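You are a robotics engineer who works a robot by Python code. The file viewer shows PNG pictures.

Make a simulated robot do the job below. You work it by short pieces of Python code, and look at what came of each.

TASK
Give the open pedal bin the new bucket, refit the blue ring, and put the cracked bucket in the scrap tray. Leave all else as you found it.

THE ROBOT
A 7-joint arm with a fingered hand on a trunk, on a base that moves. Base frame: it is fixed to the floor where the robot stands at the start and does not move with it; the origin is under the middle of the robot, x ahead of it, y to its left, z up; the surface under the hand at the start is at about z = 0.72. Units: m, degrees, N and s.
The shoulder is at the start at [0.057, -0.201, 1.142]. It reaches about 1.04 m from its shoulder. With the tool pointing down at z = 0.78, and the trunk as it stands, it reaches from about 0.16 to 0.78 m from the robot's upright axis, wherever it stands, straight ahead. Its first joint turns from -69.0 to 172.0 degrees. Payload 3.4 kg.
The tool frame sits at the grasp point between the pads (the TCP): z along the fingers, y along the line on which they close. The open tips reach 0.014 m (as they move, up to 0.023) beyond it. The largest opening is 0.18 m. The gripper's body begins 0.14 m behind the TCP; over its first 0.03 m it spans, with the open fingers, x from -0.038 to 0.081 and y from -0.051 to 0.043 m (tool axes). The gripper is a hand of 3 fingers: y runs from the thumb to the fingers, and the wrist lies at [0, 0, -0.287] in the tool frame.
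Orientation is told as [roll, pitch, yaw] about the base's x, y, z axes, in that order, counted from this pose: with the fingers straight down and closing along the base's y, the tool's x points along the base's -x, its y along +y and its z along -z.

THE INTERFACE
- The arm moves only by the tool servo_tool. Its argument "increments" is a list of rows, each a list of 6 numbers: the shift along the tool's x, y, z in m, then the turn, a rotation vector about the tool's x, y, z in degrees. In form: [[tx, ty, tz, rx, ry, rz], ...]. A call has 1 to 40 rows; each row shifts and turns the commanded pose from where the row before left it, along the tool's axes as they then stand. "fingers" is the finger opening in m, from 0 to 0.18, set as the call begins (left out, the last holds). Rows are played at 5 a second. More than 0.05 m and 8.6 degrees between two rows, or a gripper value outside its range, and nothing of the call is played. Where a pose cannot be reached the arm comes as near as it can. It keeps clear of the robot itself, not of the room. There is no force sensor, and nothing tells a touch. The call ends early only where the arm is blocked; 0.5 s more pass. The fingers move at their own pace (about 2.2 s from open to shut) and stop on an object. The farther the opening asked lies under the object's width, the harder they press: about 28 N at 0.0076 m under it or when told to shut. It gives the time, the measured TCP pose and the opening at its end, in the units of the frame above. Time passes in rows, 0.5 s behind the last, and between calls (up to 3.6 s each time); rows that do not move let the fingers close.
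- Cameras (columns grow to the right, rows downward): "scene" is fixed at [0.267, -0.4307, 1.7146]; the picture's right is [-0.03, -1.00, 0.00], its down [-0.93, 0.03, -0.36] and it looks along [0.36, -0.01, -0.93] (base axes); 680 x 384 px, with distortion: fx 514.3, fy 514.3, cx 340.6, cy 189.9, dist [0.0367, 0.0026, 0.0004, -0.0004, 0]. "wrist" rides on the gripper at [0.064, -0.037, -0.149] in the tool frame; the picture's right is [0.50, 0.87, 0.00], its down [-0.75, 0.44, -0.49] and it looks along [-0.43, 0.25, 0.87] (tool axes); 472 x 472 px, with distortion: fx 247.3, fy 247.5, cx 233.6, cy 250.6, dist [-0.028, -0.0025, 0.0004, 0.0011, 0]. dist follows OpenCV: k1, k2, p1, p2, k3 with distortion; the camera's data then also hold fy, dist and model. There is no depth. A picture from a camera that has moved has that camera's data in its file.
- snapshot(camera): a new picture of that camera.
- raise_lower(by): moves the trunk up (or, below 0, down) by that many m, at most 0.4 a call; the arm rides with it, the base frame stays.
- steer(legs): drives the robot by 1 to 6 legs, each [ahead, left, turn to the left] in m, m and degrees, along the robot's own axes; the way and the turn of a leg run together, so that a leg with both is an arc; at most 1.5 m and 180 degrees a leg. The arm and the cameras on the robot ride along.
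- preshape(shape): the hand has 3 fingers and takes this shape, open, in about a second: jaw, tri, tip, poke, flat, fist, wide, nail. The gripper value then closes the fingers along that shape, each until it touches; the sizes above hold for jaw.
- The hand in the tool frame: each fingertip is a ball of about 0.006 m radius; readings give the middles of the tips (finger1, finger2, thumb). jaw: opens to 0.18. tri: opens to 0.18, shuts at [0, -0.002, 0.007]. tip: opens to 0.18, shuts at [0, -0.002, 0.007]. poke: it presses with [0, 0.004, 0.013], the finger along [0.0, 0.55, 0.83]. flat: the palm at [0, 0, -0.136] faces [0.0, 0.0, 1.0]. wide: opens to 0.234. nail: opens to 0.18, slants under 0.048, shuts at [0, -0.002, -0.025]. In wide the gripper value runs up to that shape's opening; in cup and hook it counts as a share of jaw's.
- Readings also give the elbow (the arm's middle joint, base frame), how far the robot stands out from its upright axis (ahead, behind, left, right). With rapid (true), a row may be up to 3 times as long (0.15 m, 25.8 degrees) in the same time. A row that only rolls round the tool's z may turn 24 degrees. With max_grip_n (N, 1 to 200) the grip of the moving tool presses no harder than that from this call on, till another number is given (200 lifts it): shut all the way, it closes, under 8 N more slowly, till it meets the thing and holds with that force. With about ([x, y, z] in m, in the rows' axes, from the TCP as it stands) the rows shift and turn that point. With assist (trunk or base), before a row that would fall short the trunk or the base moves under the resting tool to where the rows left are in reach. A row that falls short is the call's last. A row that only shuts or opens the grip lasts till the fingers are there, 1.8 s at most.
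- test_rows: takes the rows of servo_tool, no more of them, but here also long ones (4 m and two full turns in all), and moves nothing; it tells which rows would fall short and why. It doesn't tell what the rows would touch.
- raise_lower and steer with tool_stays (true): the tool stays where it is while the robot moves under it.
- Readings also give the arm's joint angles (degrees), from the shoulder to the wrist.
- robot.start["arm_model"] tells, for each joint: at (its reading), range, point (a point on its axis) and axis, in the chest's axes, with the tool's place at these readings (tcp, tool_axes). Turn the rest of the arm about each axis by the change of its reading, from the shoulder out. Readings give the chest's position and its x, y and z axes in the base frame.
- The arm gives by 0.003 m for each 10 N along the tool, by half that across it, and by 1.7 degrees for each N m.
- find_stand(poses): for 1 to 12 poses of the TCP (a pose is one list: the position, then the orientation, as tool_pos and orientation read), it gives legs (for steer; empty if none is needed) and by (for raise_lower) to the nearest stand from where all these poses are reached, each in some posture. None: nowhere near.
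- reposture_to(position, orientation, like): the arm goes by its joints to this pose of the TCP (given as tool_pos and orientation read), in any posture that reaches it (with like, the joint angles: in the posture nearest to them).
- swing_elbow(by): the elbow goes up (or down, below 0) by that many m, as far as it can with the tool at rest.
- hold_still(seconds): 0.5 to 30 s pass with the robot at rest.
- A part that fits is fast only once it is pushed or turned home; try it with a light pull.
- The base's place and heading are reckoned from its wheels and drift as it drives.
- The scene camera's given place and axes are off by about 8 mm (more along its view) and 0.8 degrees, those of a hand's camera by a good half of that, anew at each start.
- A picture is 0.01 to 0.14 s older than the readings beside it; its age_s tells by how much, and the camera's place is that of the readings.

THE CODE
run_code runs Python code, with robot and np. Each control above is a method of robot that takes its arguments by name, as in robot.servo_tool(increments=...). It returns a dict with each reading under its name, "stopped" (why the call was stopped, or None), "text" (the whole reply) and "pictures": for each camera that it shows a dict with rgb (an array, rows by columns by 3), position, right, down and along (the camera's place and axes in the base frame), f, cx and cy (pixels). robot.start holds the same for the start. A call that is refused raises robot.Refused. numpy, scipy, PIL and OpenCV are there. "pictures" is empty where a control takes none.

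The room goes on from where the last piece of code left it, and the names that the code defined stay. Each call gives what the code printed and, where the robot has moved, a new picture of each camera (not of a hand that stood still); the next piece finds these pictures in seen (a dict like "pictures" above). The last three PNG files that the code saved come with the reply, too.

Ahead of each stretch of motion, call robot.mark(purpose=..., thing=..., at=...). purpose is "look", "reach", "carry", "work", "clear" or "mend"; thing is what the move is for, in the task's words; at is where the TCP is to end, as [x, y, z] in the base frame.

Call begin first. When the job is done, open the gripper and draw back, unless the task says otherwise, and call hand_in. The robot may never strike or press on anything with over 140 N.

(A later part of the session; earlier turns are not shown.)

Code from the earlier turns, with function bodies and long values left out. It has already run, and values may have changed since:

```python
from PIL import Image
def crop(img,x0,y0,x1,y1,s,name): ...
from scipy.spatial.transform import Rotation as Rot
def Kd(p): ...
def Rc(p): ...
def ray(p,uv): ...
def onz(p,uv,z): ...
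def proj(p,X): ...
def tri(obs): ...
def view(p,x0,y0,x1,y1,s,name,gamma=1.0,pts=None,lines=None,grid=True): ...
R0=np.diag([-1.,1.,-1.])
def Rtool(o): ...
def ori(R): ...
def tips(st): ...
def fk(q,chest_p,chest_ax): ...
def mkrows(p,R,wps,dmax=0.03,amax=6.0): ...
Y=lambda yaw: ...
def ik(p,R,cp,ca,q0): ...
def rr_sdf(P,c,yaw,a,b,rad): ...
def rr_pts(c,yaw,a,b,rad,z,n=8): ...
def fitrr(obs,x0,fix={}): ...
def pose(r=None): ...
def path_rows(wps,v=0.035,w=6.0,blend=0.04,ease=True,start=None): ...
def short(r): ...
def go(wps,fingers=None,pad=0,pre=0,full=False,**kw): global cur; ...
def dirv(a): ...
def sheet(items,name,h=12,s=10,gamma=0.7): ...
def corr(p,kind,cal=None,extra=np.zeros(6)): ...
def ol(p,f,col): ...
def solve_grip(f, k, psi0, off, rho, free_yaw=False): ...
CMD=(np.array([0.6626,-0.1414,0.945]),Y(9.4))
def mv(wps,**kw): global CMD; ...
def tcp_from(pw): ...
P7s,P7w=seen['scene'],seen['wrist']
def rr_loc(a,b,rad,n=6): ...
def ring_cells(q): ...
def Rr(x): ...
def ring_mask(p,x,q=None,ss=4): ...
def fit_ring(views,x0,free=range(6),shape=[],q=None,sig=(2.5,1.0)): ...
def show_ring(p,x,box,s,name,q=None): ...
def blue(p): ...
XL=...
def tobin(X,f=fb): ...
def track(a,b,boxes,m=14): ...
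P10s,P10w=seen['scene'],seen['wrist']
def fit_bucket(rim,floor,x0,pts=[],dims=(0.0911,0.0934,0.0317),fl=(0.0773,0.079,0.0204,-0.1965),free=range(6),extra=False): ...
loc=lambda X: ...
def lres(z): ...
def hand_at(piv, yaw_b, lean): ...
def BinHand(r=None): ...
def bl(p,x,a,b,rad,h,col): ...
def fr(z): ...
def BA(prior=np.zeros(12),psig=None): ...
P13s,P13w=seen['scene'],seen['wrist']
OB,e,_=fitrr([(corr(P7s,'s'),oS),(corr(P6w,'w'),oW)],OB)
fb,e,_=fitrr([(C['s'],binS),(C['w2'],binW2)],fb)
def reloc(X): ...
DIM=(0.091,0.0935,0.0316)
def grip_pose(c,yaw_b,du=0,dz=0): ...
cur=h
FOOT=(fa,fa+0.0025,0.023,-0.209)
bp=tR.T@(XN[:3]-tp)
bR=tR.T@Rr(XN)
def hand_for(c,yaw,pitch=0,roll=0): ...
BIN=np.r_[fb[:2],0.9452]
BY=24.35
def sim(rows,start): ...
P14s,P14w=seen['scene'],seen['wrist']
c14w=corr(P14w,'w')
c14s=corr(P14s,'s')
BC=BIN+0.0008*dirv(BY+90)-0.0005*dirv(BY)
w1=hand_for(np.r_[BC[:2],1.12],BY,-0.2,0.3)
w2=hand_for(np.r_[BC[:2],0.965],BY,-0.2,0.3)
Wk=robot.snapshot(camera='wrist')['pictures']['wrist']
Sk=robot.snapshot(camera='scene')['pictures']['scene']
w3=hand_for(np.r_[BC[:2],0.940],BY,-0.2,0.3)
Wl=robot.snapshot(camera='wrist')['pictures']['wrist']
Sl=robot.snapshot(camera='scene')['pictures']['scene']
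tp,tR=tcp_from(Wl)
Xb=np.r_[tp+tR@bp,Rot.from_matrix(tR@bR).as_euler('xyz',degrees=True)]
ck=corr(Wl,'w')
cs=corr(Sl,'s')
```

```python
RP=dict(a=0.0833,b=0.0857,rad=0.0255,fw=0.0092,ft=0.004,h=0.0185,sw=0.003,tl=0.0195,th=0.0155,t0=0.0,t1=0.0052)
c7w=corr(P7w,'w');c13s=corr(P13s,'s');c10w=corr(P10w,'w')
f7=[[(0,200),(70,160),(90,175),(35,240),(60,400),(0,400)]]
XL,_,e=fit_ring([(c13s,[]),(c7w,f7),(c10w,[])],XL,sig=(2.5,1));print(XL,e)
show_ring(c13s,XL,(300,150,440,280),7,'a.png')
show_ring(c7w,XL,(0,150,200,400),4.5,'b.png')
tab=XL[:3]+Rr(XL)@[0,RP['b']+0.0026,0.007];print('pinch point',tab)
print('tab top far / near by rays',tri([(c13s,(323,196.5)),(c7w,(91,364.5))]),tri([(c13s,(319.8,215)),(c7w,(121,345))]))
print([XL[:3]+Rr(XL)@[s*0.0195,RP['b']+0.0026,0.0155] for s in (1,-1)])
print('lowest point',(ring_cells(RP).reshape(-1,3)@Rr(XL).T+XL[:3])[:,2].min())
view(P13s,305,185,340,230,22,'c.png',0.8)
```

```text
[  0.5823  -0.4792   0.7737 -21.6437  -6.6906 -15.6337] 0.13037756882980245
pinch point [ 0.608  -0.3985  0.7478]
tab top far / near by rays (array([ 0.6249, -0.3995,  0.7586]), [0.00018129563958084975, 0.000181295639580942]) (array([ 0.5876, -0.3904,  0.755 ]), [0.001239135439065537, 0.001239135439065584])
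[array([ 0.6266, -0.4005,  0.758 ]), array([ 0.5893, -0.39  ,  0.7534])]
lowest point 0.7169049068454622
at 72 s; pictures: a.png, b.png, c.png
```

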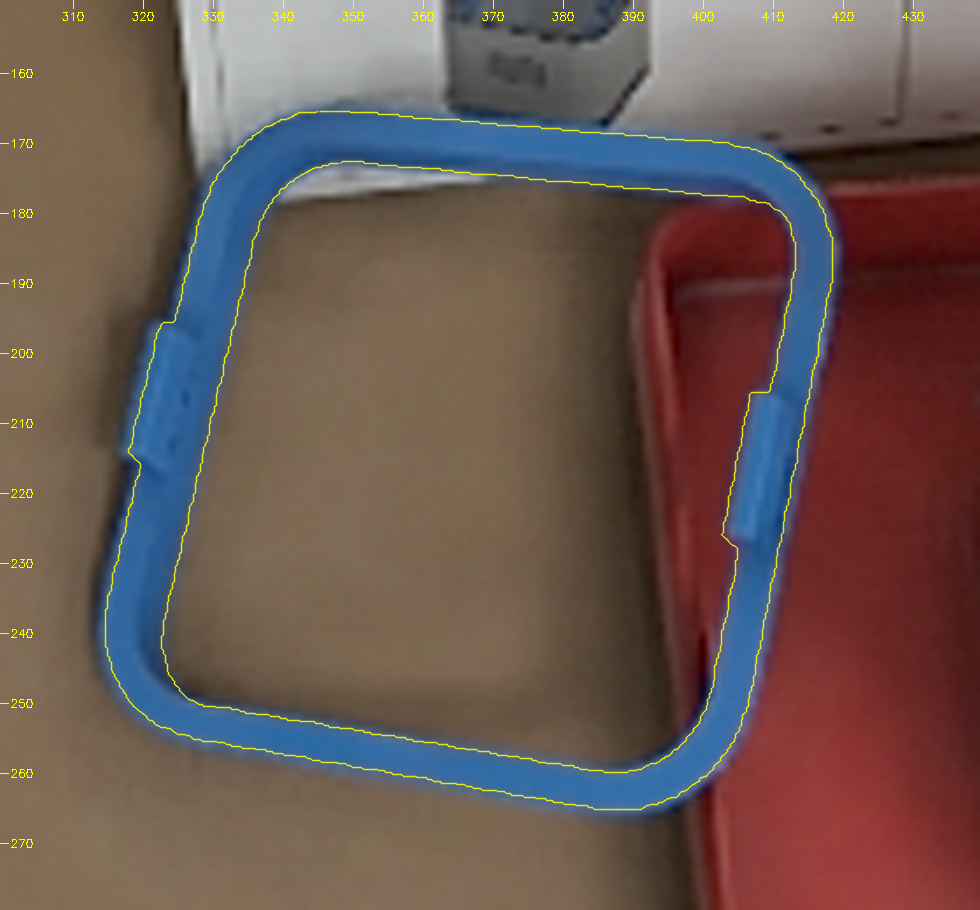

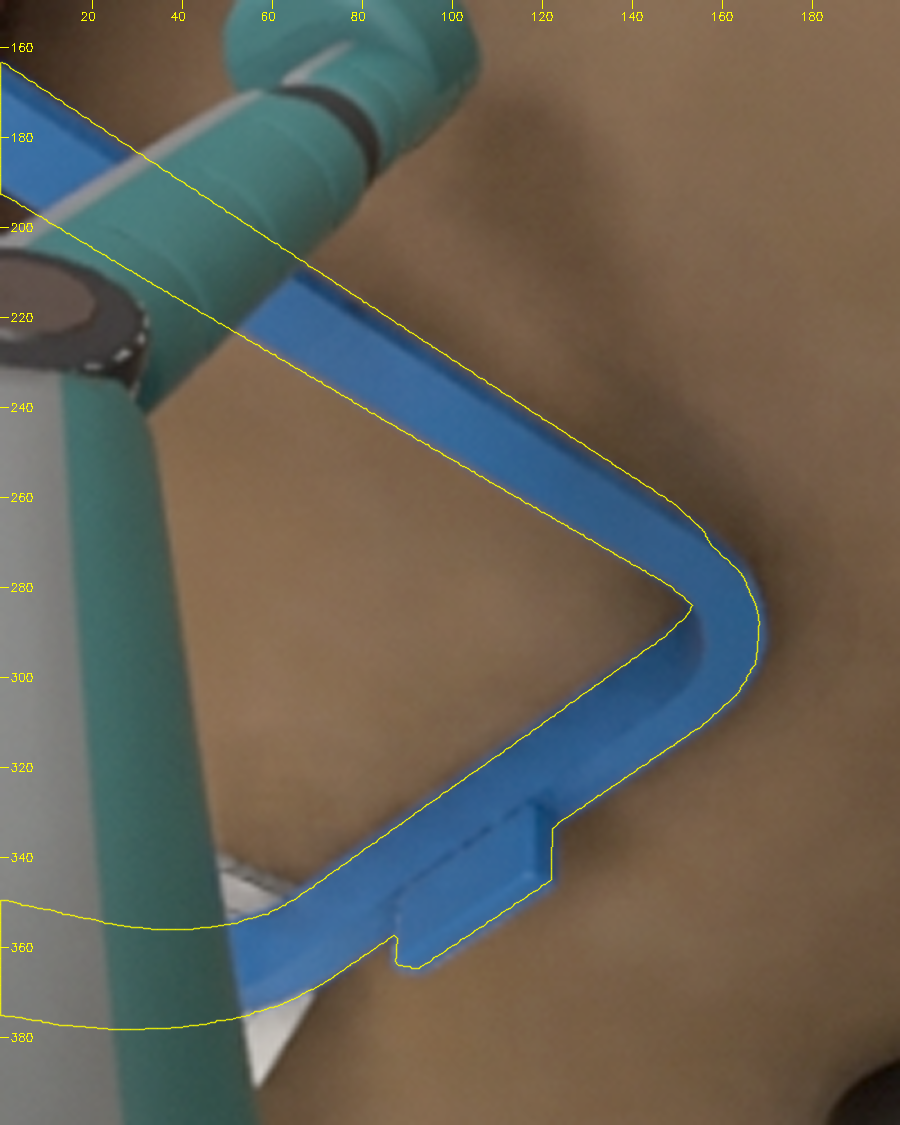

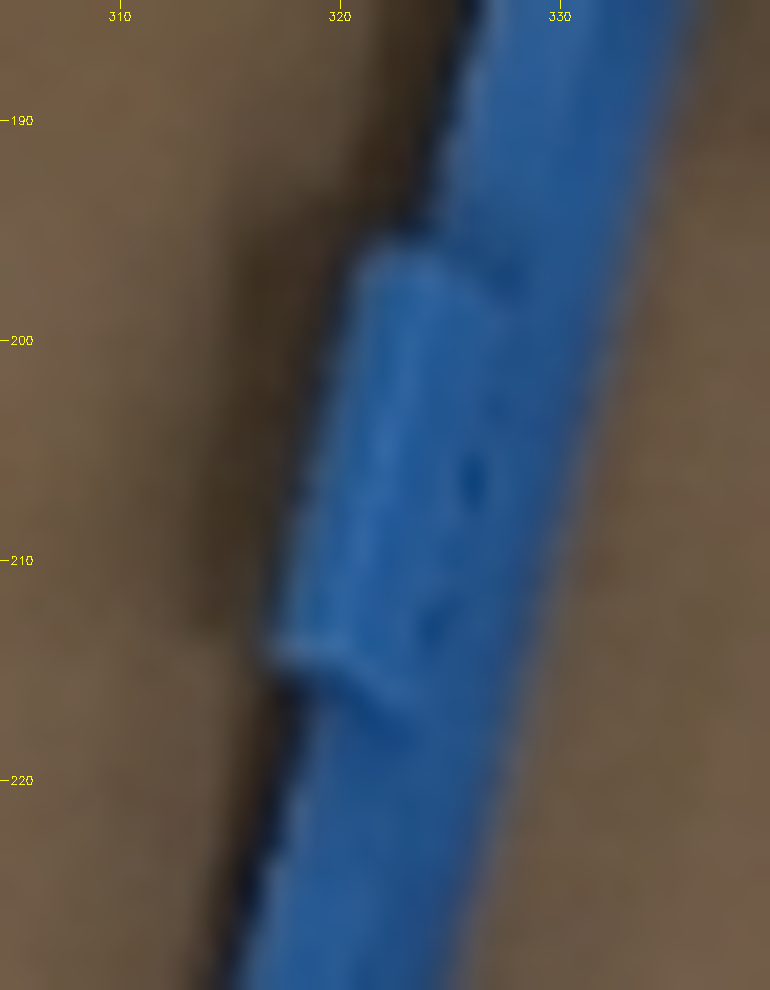

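```python
RP['h']=0.017
GP=np.array([0,-0.0028,0.007])
def pinch_pose(x,back,up=0,h=0.0062):
    Rg=Rr(x);pt=x[:3]+Rg@[0,RP['b']+0.0026,h]
    R=Rg@Rot.from_euler('x',back,degrees=True).as_matrix()@R0
    return pt-R@GP+[0,0,up],R
XL[2]+=0.001;BACK=10
hov=pinch_pose(XL,BACK,0.06);print(hov[0],ori(hov[1]))
up1=(CMD[0]+0.003*dirv(BY)+[0,0,0.005],CMD[1])
wps=[(up1[0]+0.005*dirv(BY)+[0,0,0.165],CMD[1]),(np.array([0.59,-0.40,1.04]),Rtool([-4,-8,-12])),(hov[0]+[0,0,0.08],hov[1]),hov]
rows=path_rows(wps,start=up1,v=0.035,blend=0.05);print(len(rows))
t=robot.test_rows(increments=path_rows([up1],start=CMD)+rows+path_rows([pinch_pose(XL,BACK)],start=hov));print(t['text'])
SPH=[((0,0,-0.16),0.045),((0,0,-0.2),0.047),((0,0,-0.24),0.055),((0,0,-0.29),0.07),((0.064,-0.037,-0.155),0.022)]+[((r_*np.cos(a),r_*np.sin(a),z),s) for a in np.radians([30,150,270]) for r_,z,s in ((0.026,0.007,0.007),(0.047,-0.025,0.009),(0.065,-0.08,0.012))]
out=[]
for p,R in sim(rows,up1)[7:]+[pinch_pose(XL,BACK)]:
    X_=np.array([p+R@c for c,_ in SPH]);s_=np.array([s for _,s in SPH])
    d=rr_sdf(X_,fb[:2],fb[2],0.104,0.124,0.055);out.append(np.min(np.hypot(np.maximum(d,0),np.maximum(X_[:,2]-0.97,0))-s_))
print(np.round(out,3))
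if 'every row' in t['text'] and min(out)>0.012:
    robot.mark(purpose="clear",thing="new bucket",at=up1[0].tolist())
    r=mv([up1],fingers=0.04,pad=1,v=0.01)
    robot.mark(purpose="reach",thing="blue ring",at=pinch_pose(XL,BACK)[0].tolist())
    r=mv(wps,v=0.035,blend=0.05)
```

```text
[ 0.6084 -0.3946  0.8144] [-11.6437  -6.6906 -15.6337]
21
every row is in reach
fingertips at the last pose, as now bent (base frame): [[0.545, -0.333, 0.727], [0.702, -0.375, 0.748], [0.581, -0.484, 0.764]]
[0.057 0.056 0.057 0.07  0.09  0.107 0.114 0.104 0.093 0.077 0.071 0.054
 0.048 0.046 0.025]
2 rows
{'t': 73.2, 'tool_pos': [0.6558, -0.1478, 0.8816], 'orientation': [9.6, -15.4, -7.7], 'width': 0.1168, 'joint angles': [74.1, 41.1, -84.8, 80.4, -106.8, 64.7, 137.4], 'stopped': None}
tips [[0.057, 0.0338, 0.0069], [-0.0561, 0.0319, 0.0064], [-0.0007, -0.0649, 0.007]] chest [0.0075, -0.0056, 1.3045]
21 rows
{'t': 78.1, 'tool_pos': [0.6067, -0.3976, 0.8143], 'orientation': [-11.6, -6.6, -15.6], 'width': 0.0393, 'joint angles': [72.6, 49.3, -89.5, 68.4, -110.2, 75.3, 130.0], 'stopped': None}
tips [[0.0223, 0.0131, 0.0075], [-0.0222, 0.0129, 0.0077], [0.0004, -0.0262, 0.0066]] chest [0.0076, -0.0062, 1.3027]
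at 78 s; pictures: scene, wrist
```

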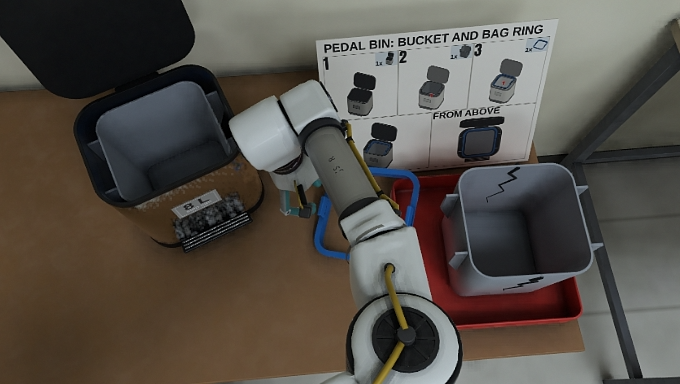

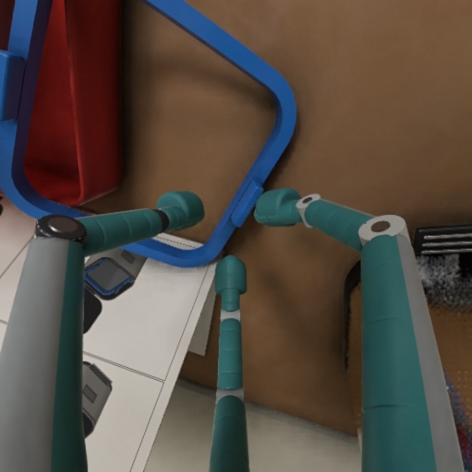

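```python
P15s,P15w=seen['scene'],seen['wrist']
c15w=corr(P15w,'w');c15s=corr(P15s,'s')
f15=[[(0,236),(40,212),(160,205),(165,240),(90,262),(90,472),(0,472)],[(80,250),(140,250),(140,305),(80,305)]]
X1,_,e=fit_ring([(c15w,f15)],XL,sig=(2.5,1));print('close only',X1,e,pinch_pose(X1,BACK)[0])
X2,_,e=fit_ring([(c15w,f15),(c13s,[]),(c7w,f7)],XL,sig=(2.5,1));print('all',X2,e,pinch_pose(X2,BACK)[0])
print('before',pinch_pose(XL,BACK)[0],tcp_from(P15w)[0]-CMD[0])
show_ring(c15w,X2,(0,0,320,290),4.2,'a.png')
view(c15w,205,155,295,255,12,'b.png',0.7,pts=proj(c15w,[X2[:3]+Rr(X2)@[s*0.0195,RP['b']+t_,z] for s in (1,-1) for t_ in (0,0.0052) for z in (0,0.0155)]))
view(c15s,60,50,280,230,6,'c.png',0.55,lines=[ol(c15s,OB,(255,255,0))])
```

```text
close only [  0.5806  -0.4789   0.7801 -21.7508  -4.0277 -16.9185] 0.27406651935765564 [ 0.6078 -0.3947  0.7595]
all [  0.5794  -0.4785   0.7772 -22.7192  -6.8355 -16.0102] 0.24110575090340375 [ 0.6062 -0.3945  0.7552]
before [ 0.6084 -0.3946  0.7544] [-0.0003 -0.0006 -0.0003]
at 78 s; pictures: a.png, b.png, c.png
```

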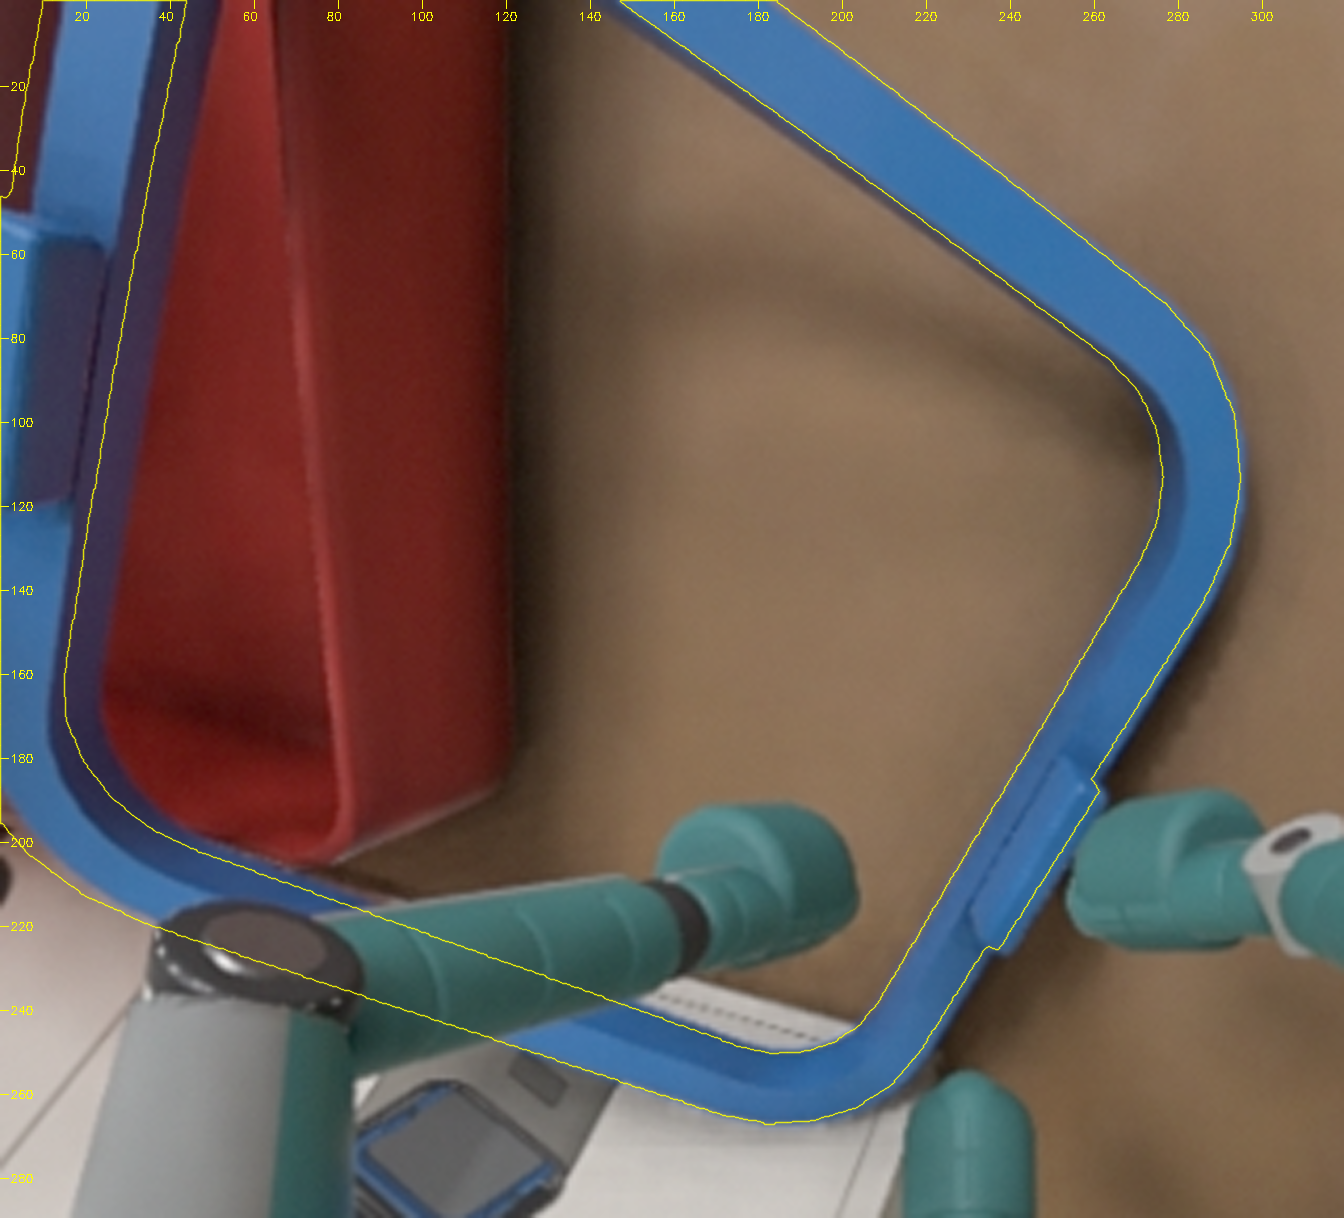

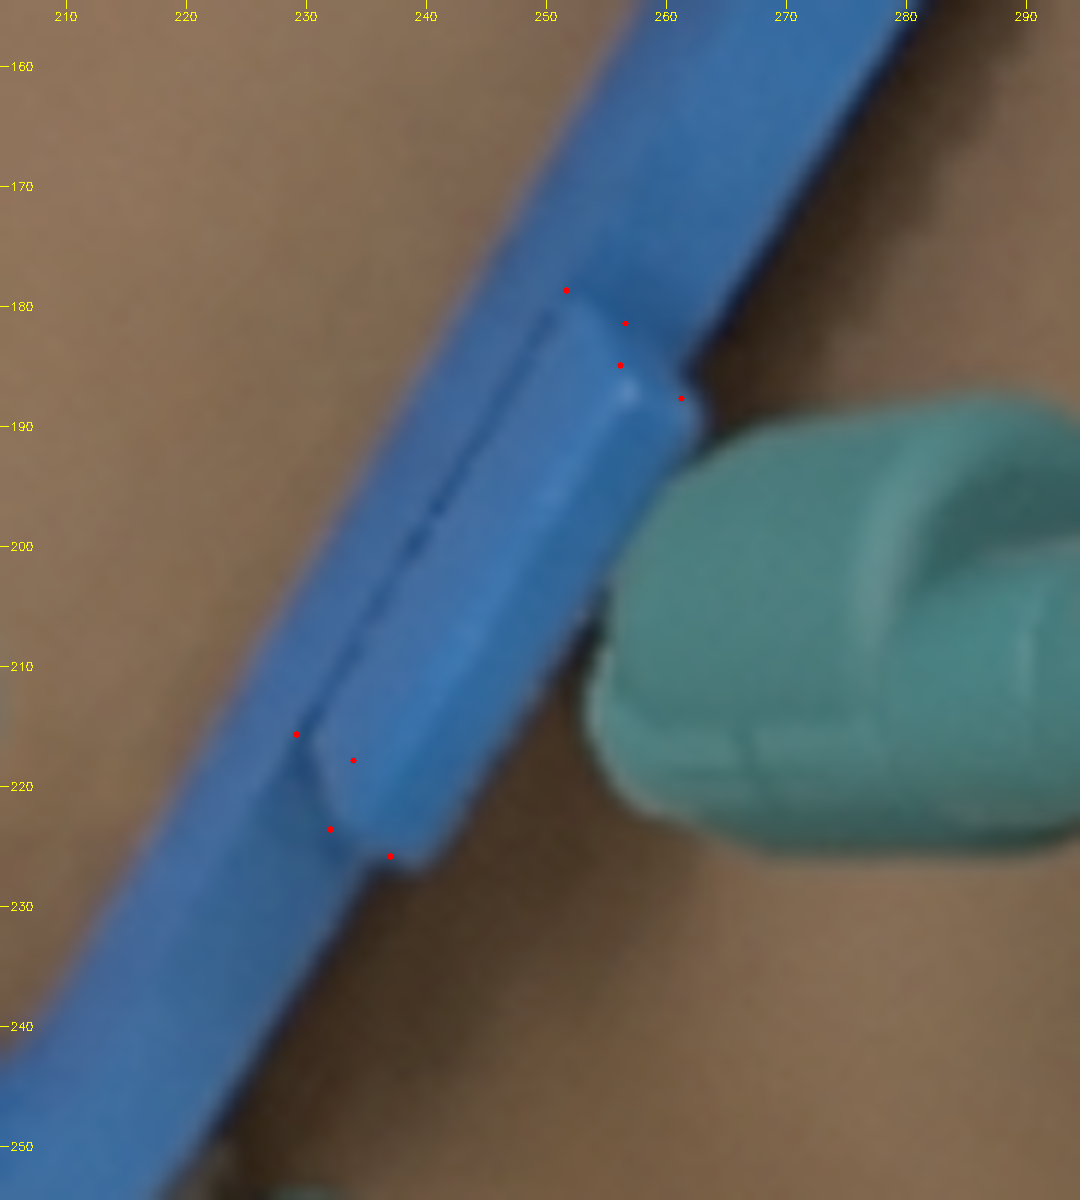

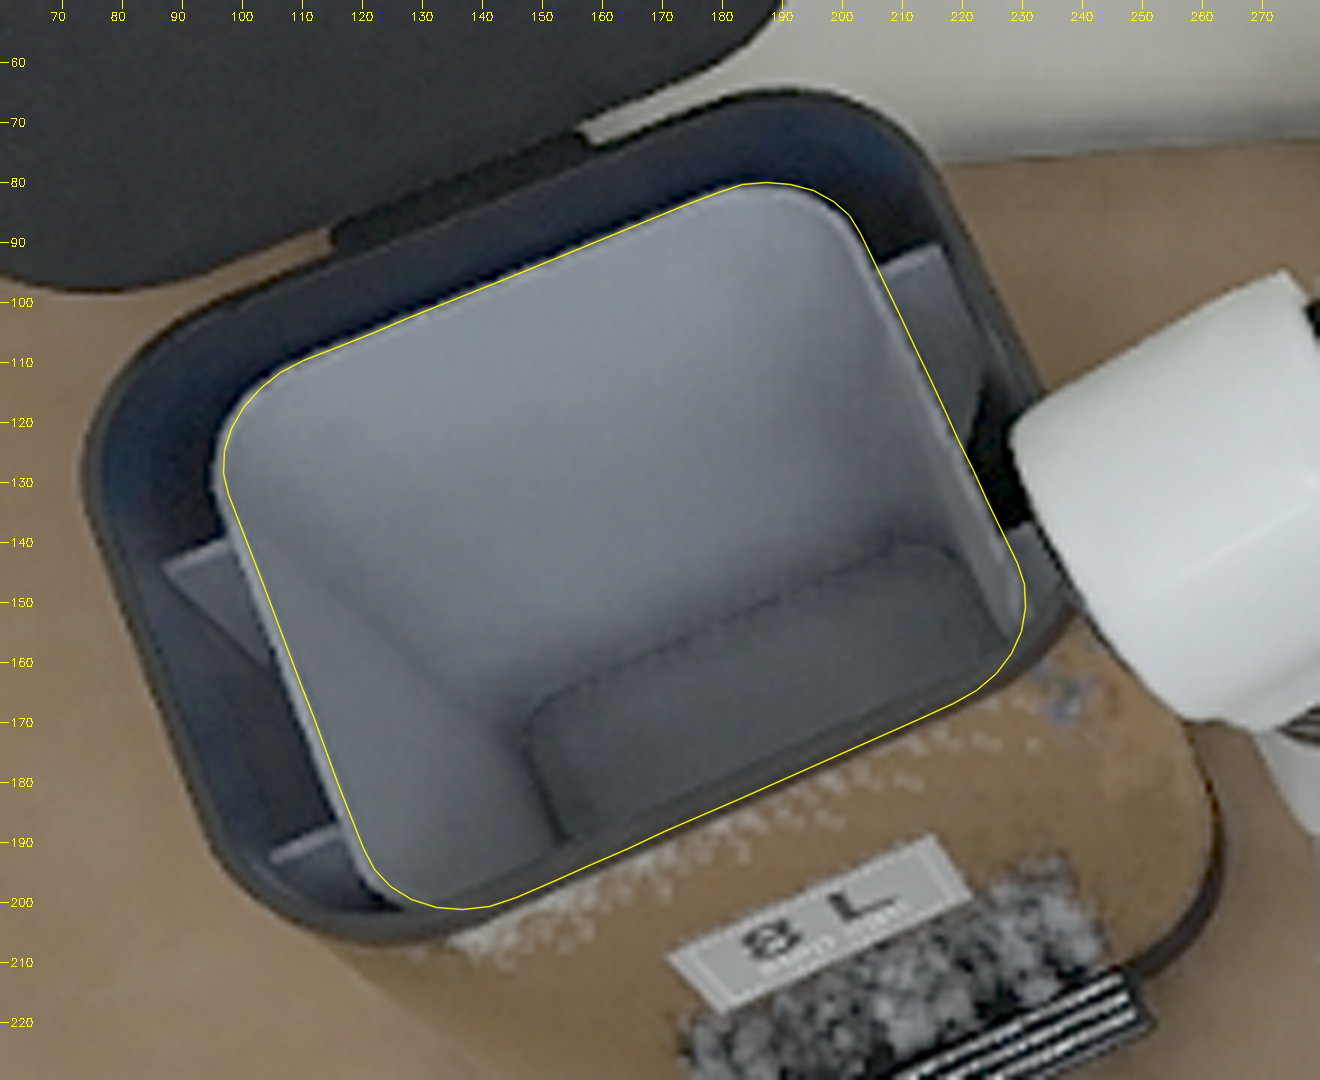

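```python
TC={}
for nm,a,b,c in [('nt',(257,187),(118.3,344.3),(320.3,214.3)),('ft',(233.8,224.5),(87.7,363.5),(323.7,196.3)),('nb',(251.7,179.3),(118,326.5),(323.3,216.8)),('fb',(230.3,216),(87.5,349.5),(327.3,198))]:
    X_,e=tri([(c15w,a),(c7w,b),(c13s,c)]);X3,e2=tri([(c15w,a),(c7w,b)]);TC[nm]=X3;print(nm,X_,np.round(e,4),X3,np.round(e2,4),(X3-XL[:3])@Rr(XL))
base=(TC['nb']+TC['fb'])/2;top=(TC['nt']+TC['ft'])/2;print(base,top,np.linalg.norm(top-base))
Rg=Rr(XL);pt=(base+top)/2+Rg@[0,0.0026,-0.0012];print(pt)
Rh=pinch_pose(XL,BACK)[1];print(pt-Rh@GP)
```

```text
nt [ 0.5889 -0.3917  0.7544] [0.0008 0.0004 0.0011] [ 0.5883 -0.3912  0.7548] [0.0002 0.0002] [-0.0201  0.0868  0.0154]
ft [ 0.6252 -0.4016  0.7587] [0.0003 0.0011 0.0008] [ 0.6252 -0.402   0.7586] [0.0007 0.0007] [0.0186 0.0867 0.0146]
nb [ 0.5886 -0.3984  0.7384] [0.0007 0.0004 0.0009] [ 0.5878 -0.3987  0.7388] [0.0002 0.0002] [-0.0205  0.0859 -0.0022]
fb [ 0.6248 -0.4082  0.7468] [0.0012 0.001  0.0012] [ 0.6234 -0.4086  0.7477] [0.0008 0.0008] [0.0173 0.0843 0.002 ]
[ 0.6056 -0.4036  0.7433] [ 0.6068 -0.3966  0.7567] 0.01520073264327001
[ 0.6069 -0.3983  0.7479]
[ 0.6074 -0.3941  0.7542]
at 78 s; pictures: none, as the robot has not moved
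```

```python
GT=(np.array([0.6076,-0.3938,0.7548]),Rh)
robot.mark(purpose="reach",thing="blue ring",at=GT[0].tolist())
r=mv([(GT[0]+0.025*(-Rh[:,2]),Rh),GT],v=0.016,blend=0.01)
Wm=robot.snapshot(camera='wrist')['pictures']['wrist'];cm=corr(Wm,'w');tp,tR=tcp_from(Wm);print(tp-CMD[0])
print('tips in ring frame',(tp+np.array(cur['fingertips'])@tR.T-base)@Rg)
view(cm,150,150,320,300,7,'a.png',0.7,pts=proj(cm,np.r_[list(TC.values()),tp+np.array(cur['fingertips'])@tR.T]))
```

```text
6 rows
{'t': 79.9, 'tool_pos': [0.6076, -0.3946, 0.7552], 'orientation': [-11.6, -6.6, -15.6], 'width': 0.0393, 'joint angles': [68.3, 45.6, -91.3, 62.1, -110.6, 69.0, 129.5], 'stopped': None}
tips [[0.0223, 0.0131, 0.0075], [-0.0222, 0.0129, 0.0077], [0.0004, -0.0262, 0.0066]] chest [0.0076, -0.0066, 1.3058]
[-0.0004  0.0011  0.0015]
tips in ring frame [[-0.0222  0.0195  0.0112]
 [ 0.0223  0.0195  0.0108]
 [-0.0002 -0.0193  0.0052]]
at 80 s; pictures: scene, wrist, a.png
```

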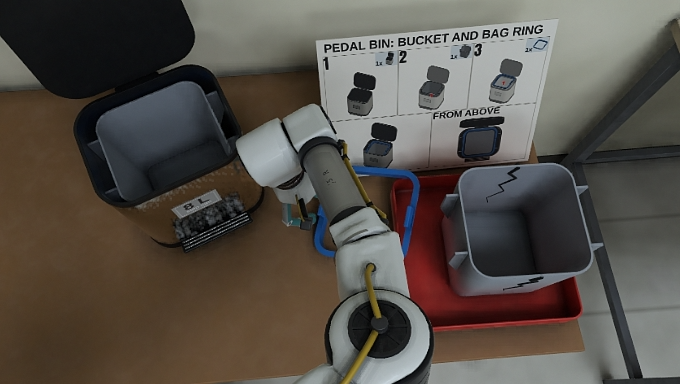

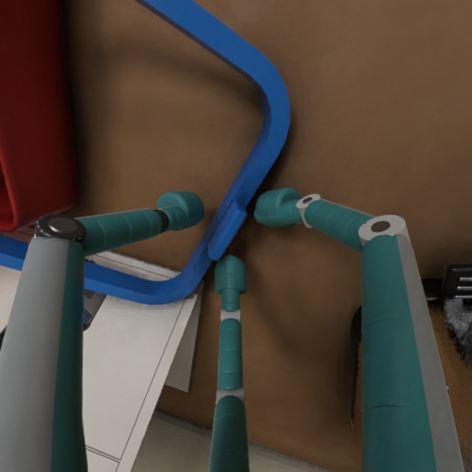

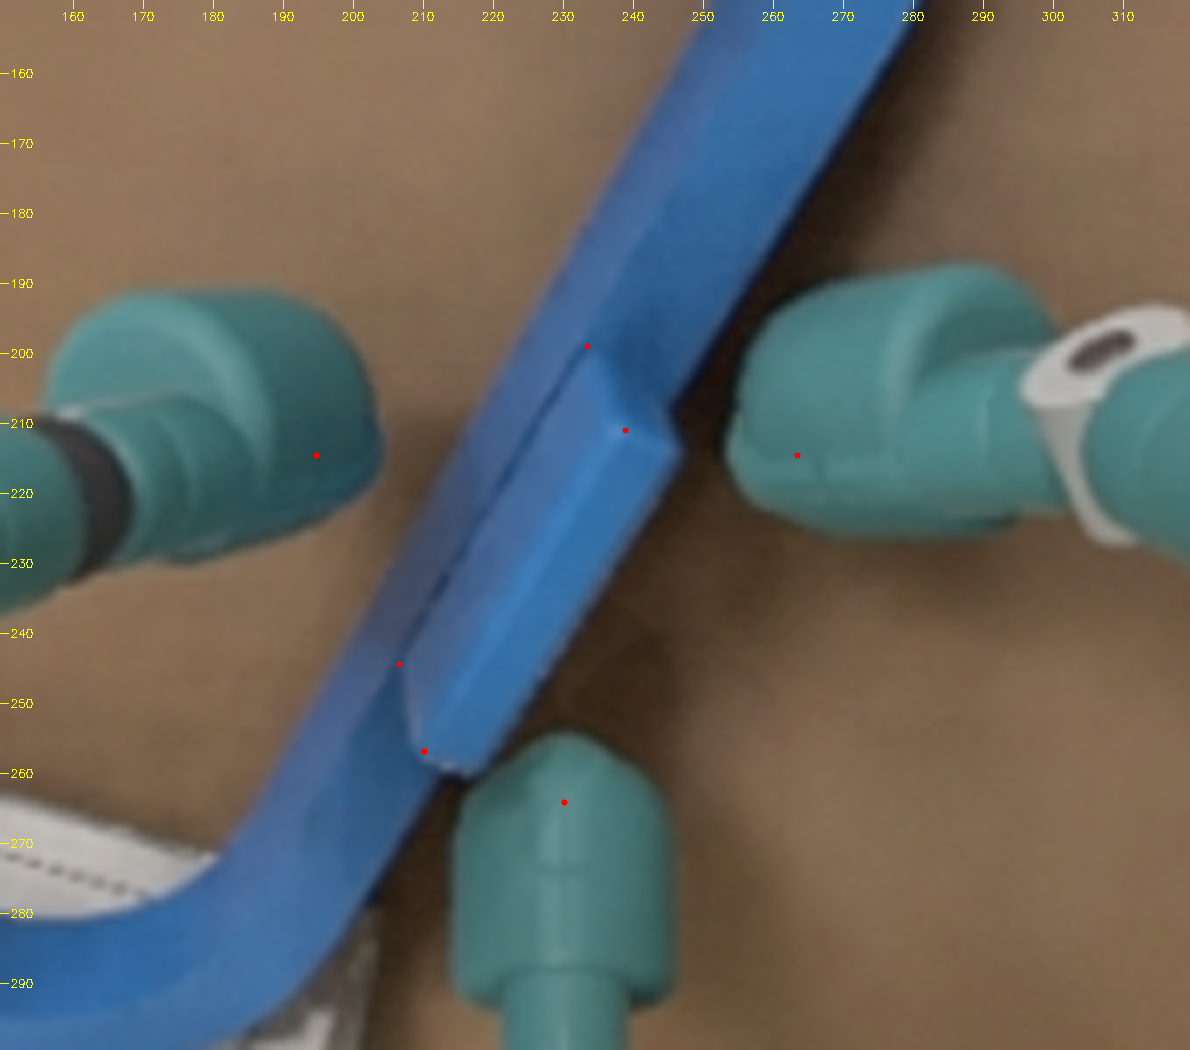

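```python
GT2=(GT[0]-0.0021*Rg[:,2]-0.0008*Rg[:,1],Rh)
robot.mark(purpose="reach",thing="blue ring",at=GT2[0].tolist())
r=mv([GT2],fingers=0.0,pad=4,max_grip_n=28)
Wn=robot.snapshot(camera='wrist')['pictures']['wrist'];cn=corr(Wn,'w');tp,tR=tcp_from(Wn);print(tp-CMD[0])
print('tips in ring frame',(tp+np.array(cur['fingertips'])@tR.T-base)@Rg)
view(cn,150,150,320,300,7,'a.png',0.7,pts=proj(cn,np.r_[list(TC.values()),tp+np.array(cur['fingertips'])@tR.T]))
```

```text
5 rows
{'t': 81.6, 'tool_pos': [0.6065, -0.3967, 0.7529], 'orientation': [-11.6, -6.6, -15.6], 'width': 0.0098, 'joint angles': [68.1, 45.6, -91.3, 61.7, -110.5, 68.7, 129.2], 'stopped': None}
tips [[0.0126, 0.007, 0.0075], [-0.0073, 0.0044, 0.0077], [0.0001, -0.0134, 0.008]] chest [0.0076, -0.0065, 1.3058]
[ 0.      0.0014 -0.0002]
tips in ring frame [[-0.0124  0.0137  0.0065]
 [ 0.0075  0.0113  0.0058]
 [ 0.0002 -0.0062  0.0025]]
at 82 s; pictures: scene, wrist, a.png
```

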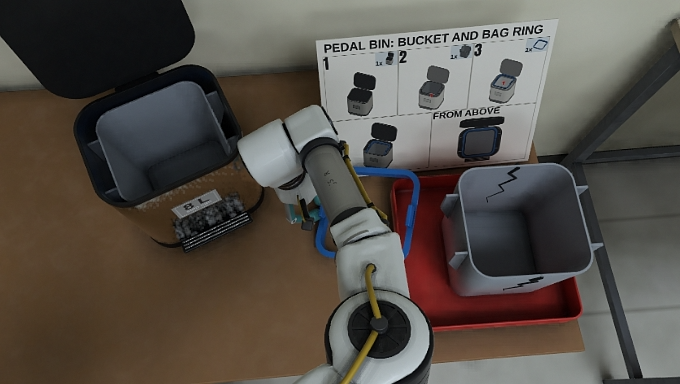

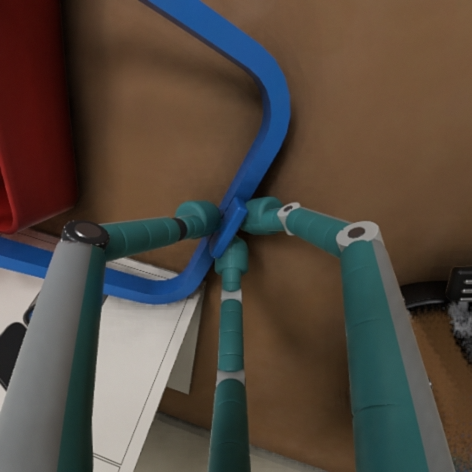

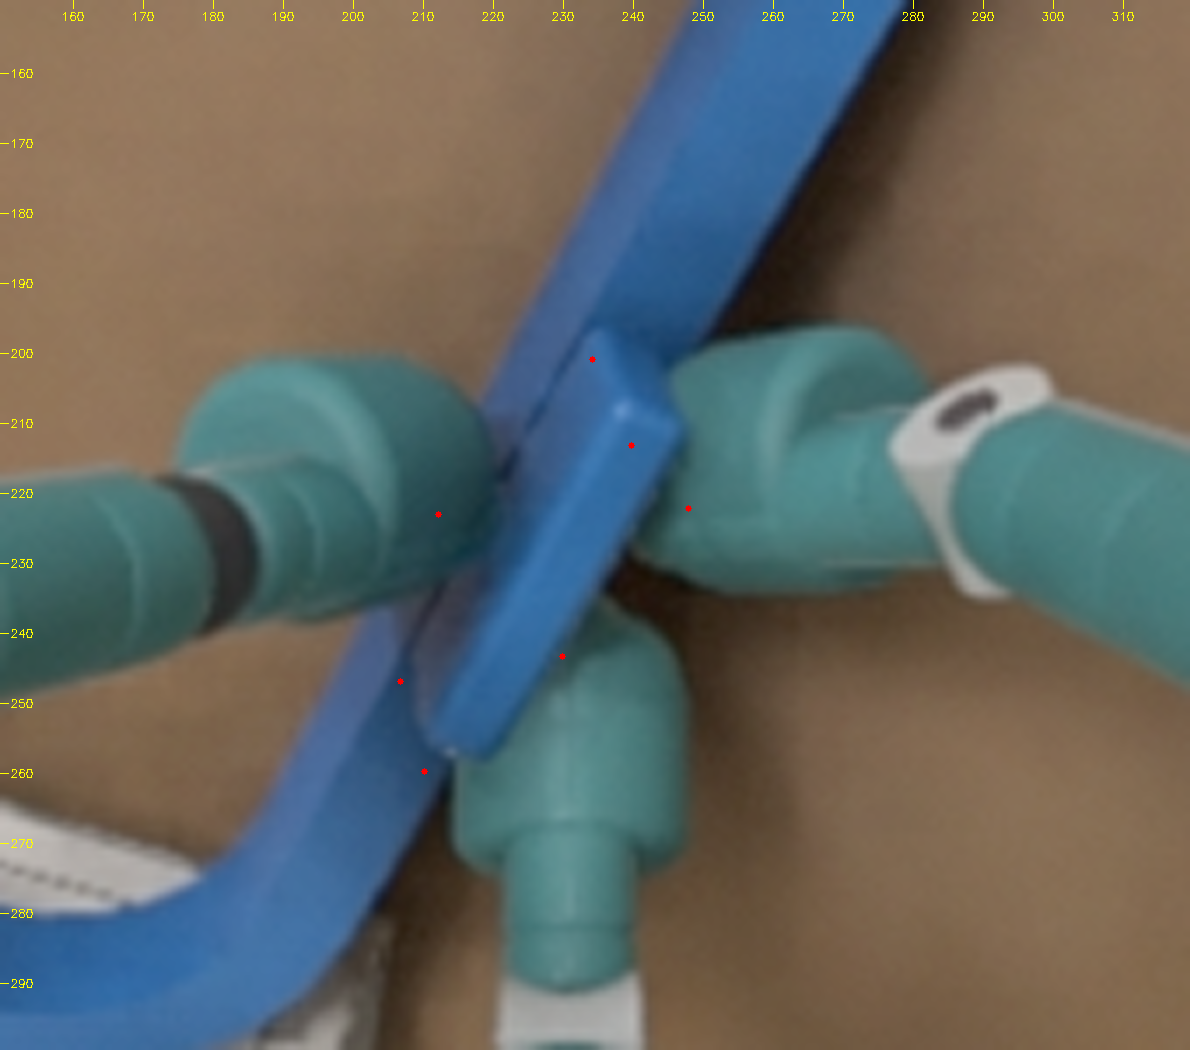

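```python
L1=(CMD[0]+[-0.008,0,0.04],Rh)
robot.mark(purpose="carry",thing="blue ring",at=L1[0].tolist())
r=mv([L1],v=0.011)
Wo=robot.snapshot(camera='wrist')['pictures']['wrist']
h=robot.hold_still(seconds=1.5);short(h);cur=h
Wp=robot.snapshot(camera='wrist')['pictures']['wrist']
Image.fromarray(np.hstack([((x['rgb']/255.)**0.7*255).astype(np.uint8) for x in (Wn,Wo,Wp)])).save('a.png')
view(Wp,150,150,320,300,7,'b.png',0.7)
```

```text
6 rows
{'t': 83.5, 'tool_pos': [0.5983, -0.3959, 0.7931], 'orientation': [-11.5, -6.6, -15.6], 'width': 0.0116, 'joint angles': [71.0, 49.4, -90.7, 68.6, -110.5, 72.9, 131.1], 'stopped': None}
tips [[0.0067, 0.0039, 0.006], [0.0003, 0.0064, 0.0065], [-0.0004, -0.0093, 0.0037]] chest [0.0076, -0.0067, 1.3058]
{'t': 85.0, 'tool_pos': [0.5984, -0.396, 0.7932], 'orientation': [-11.5, -6.6, -15.6], 'width': 0.0116, 'joint angles': [71.1, 49.4, -90.7, 68.6, -110.5, 72.9, 131.1], 'stopped': None}
tips [[0.0067, 0.0039, 0.006], [0.0003, 0.0064, 0.0065], [-0.0004, -0.0093, 0.0037]] chest [0.0076, -0.0067, 1.3058]
at 85 s; pictures: scene, wrist, a.png, b.png
```

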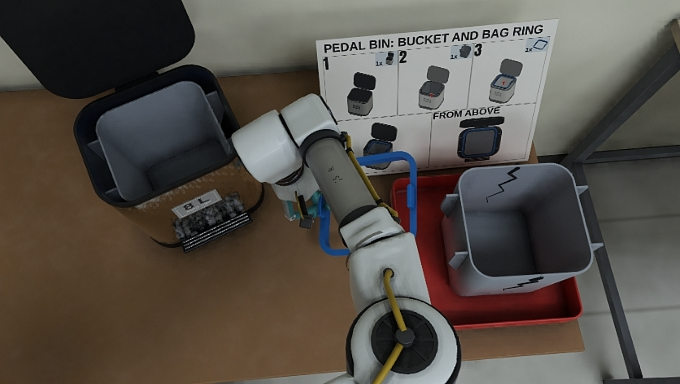

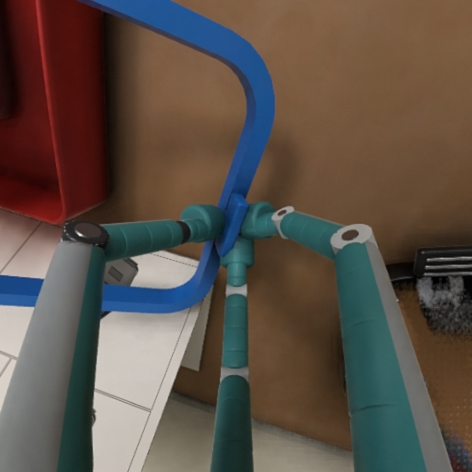

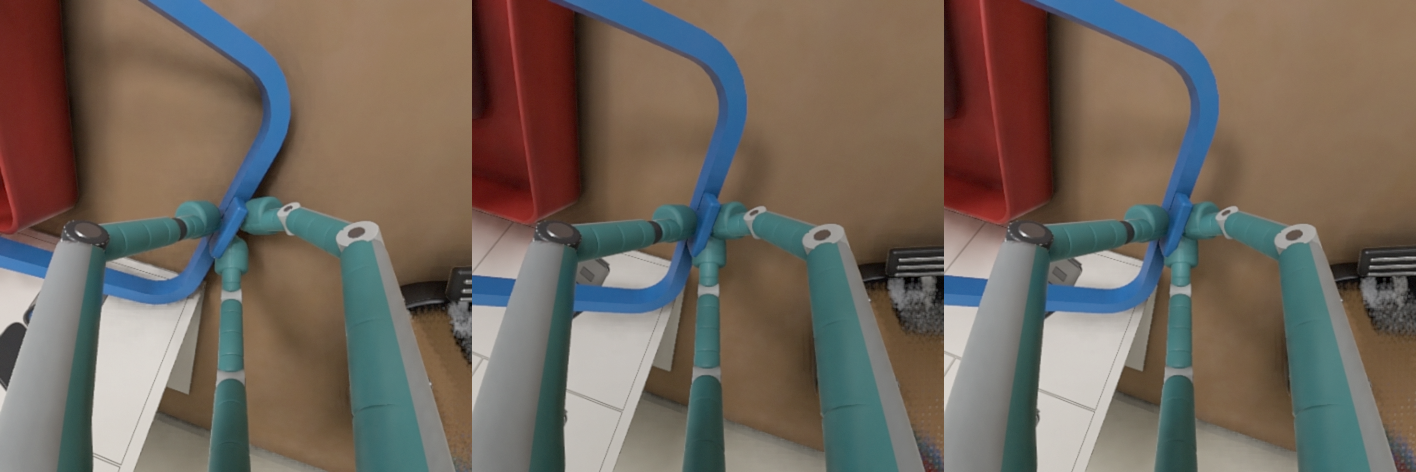

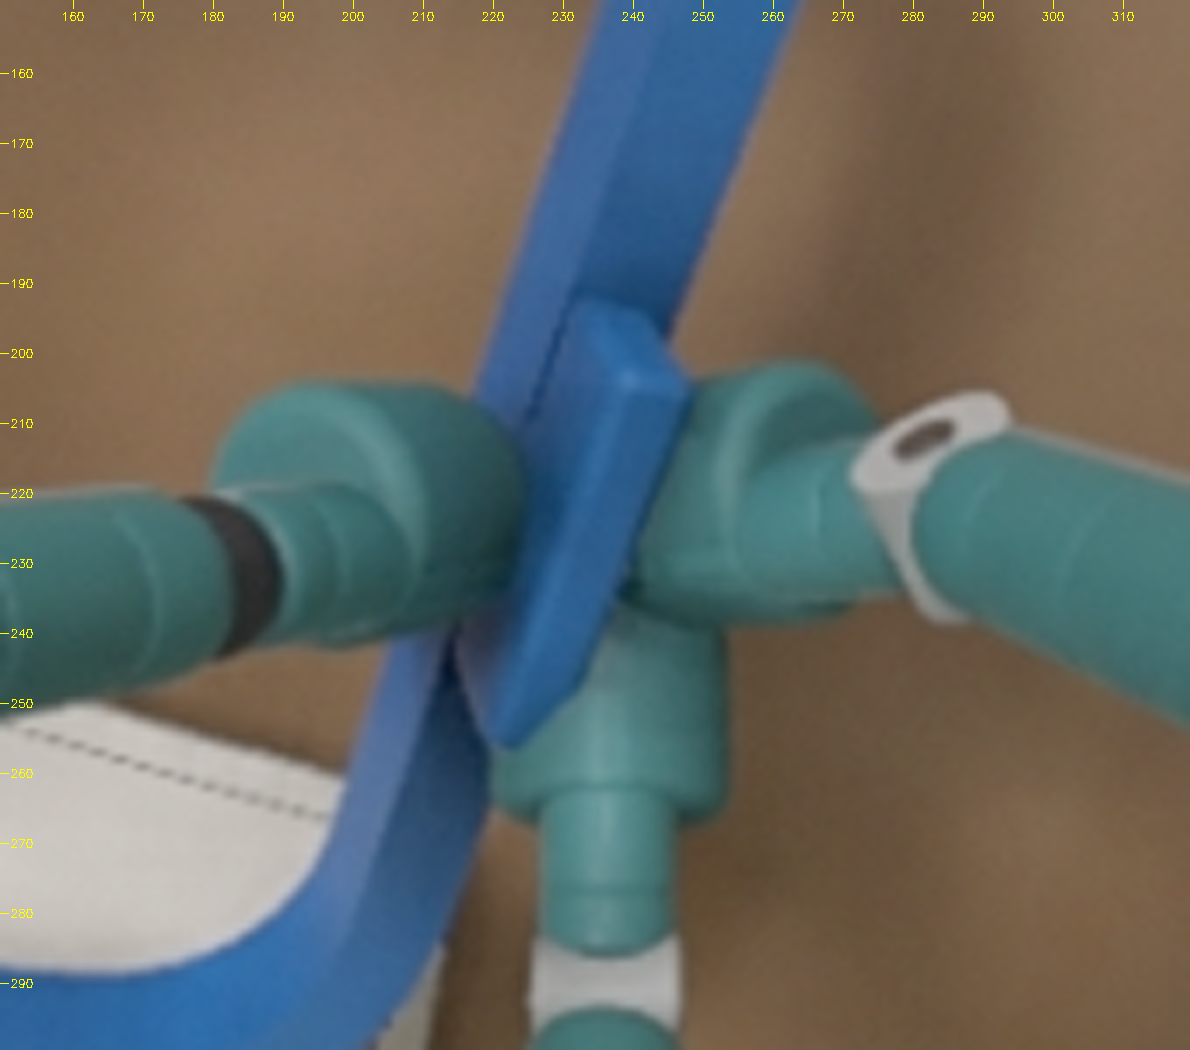

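```python
Sp=seen['scene'];cp_=corr(Wp,'w');cps=corr(Sp,'s');tp,tR=tcp_from(Wp)
print(track(Wo,Wp,[(225,30,280,110),(150,280,215,318),(100,2,160,35)]))
view(Sp,300,135,440,275,7,'a.png',0.7)
view(Wp,0,0,300,330,4,'b.png',0.7)
```

```text
[(0.0, -0.0, 1.0), (0.1, -0.0, 1.0), (0.1, 0.1, 1.0)]
at 85 s; pictures: a.png, b.png
```

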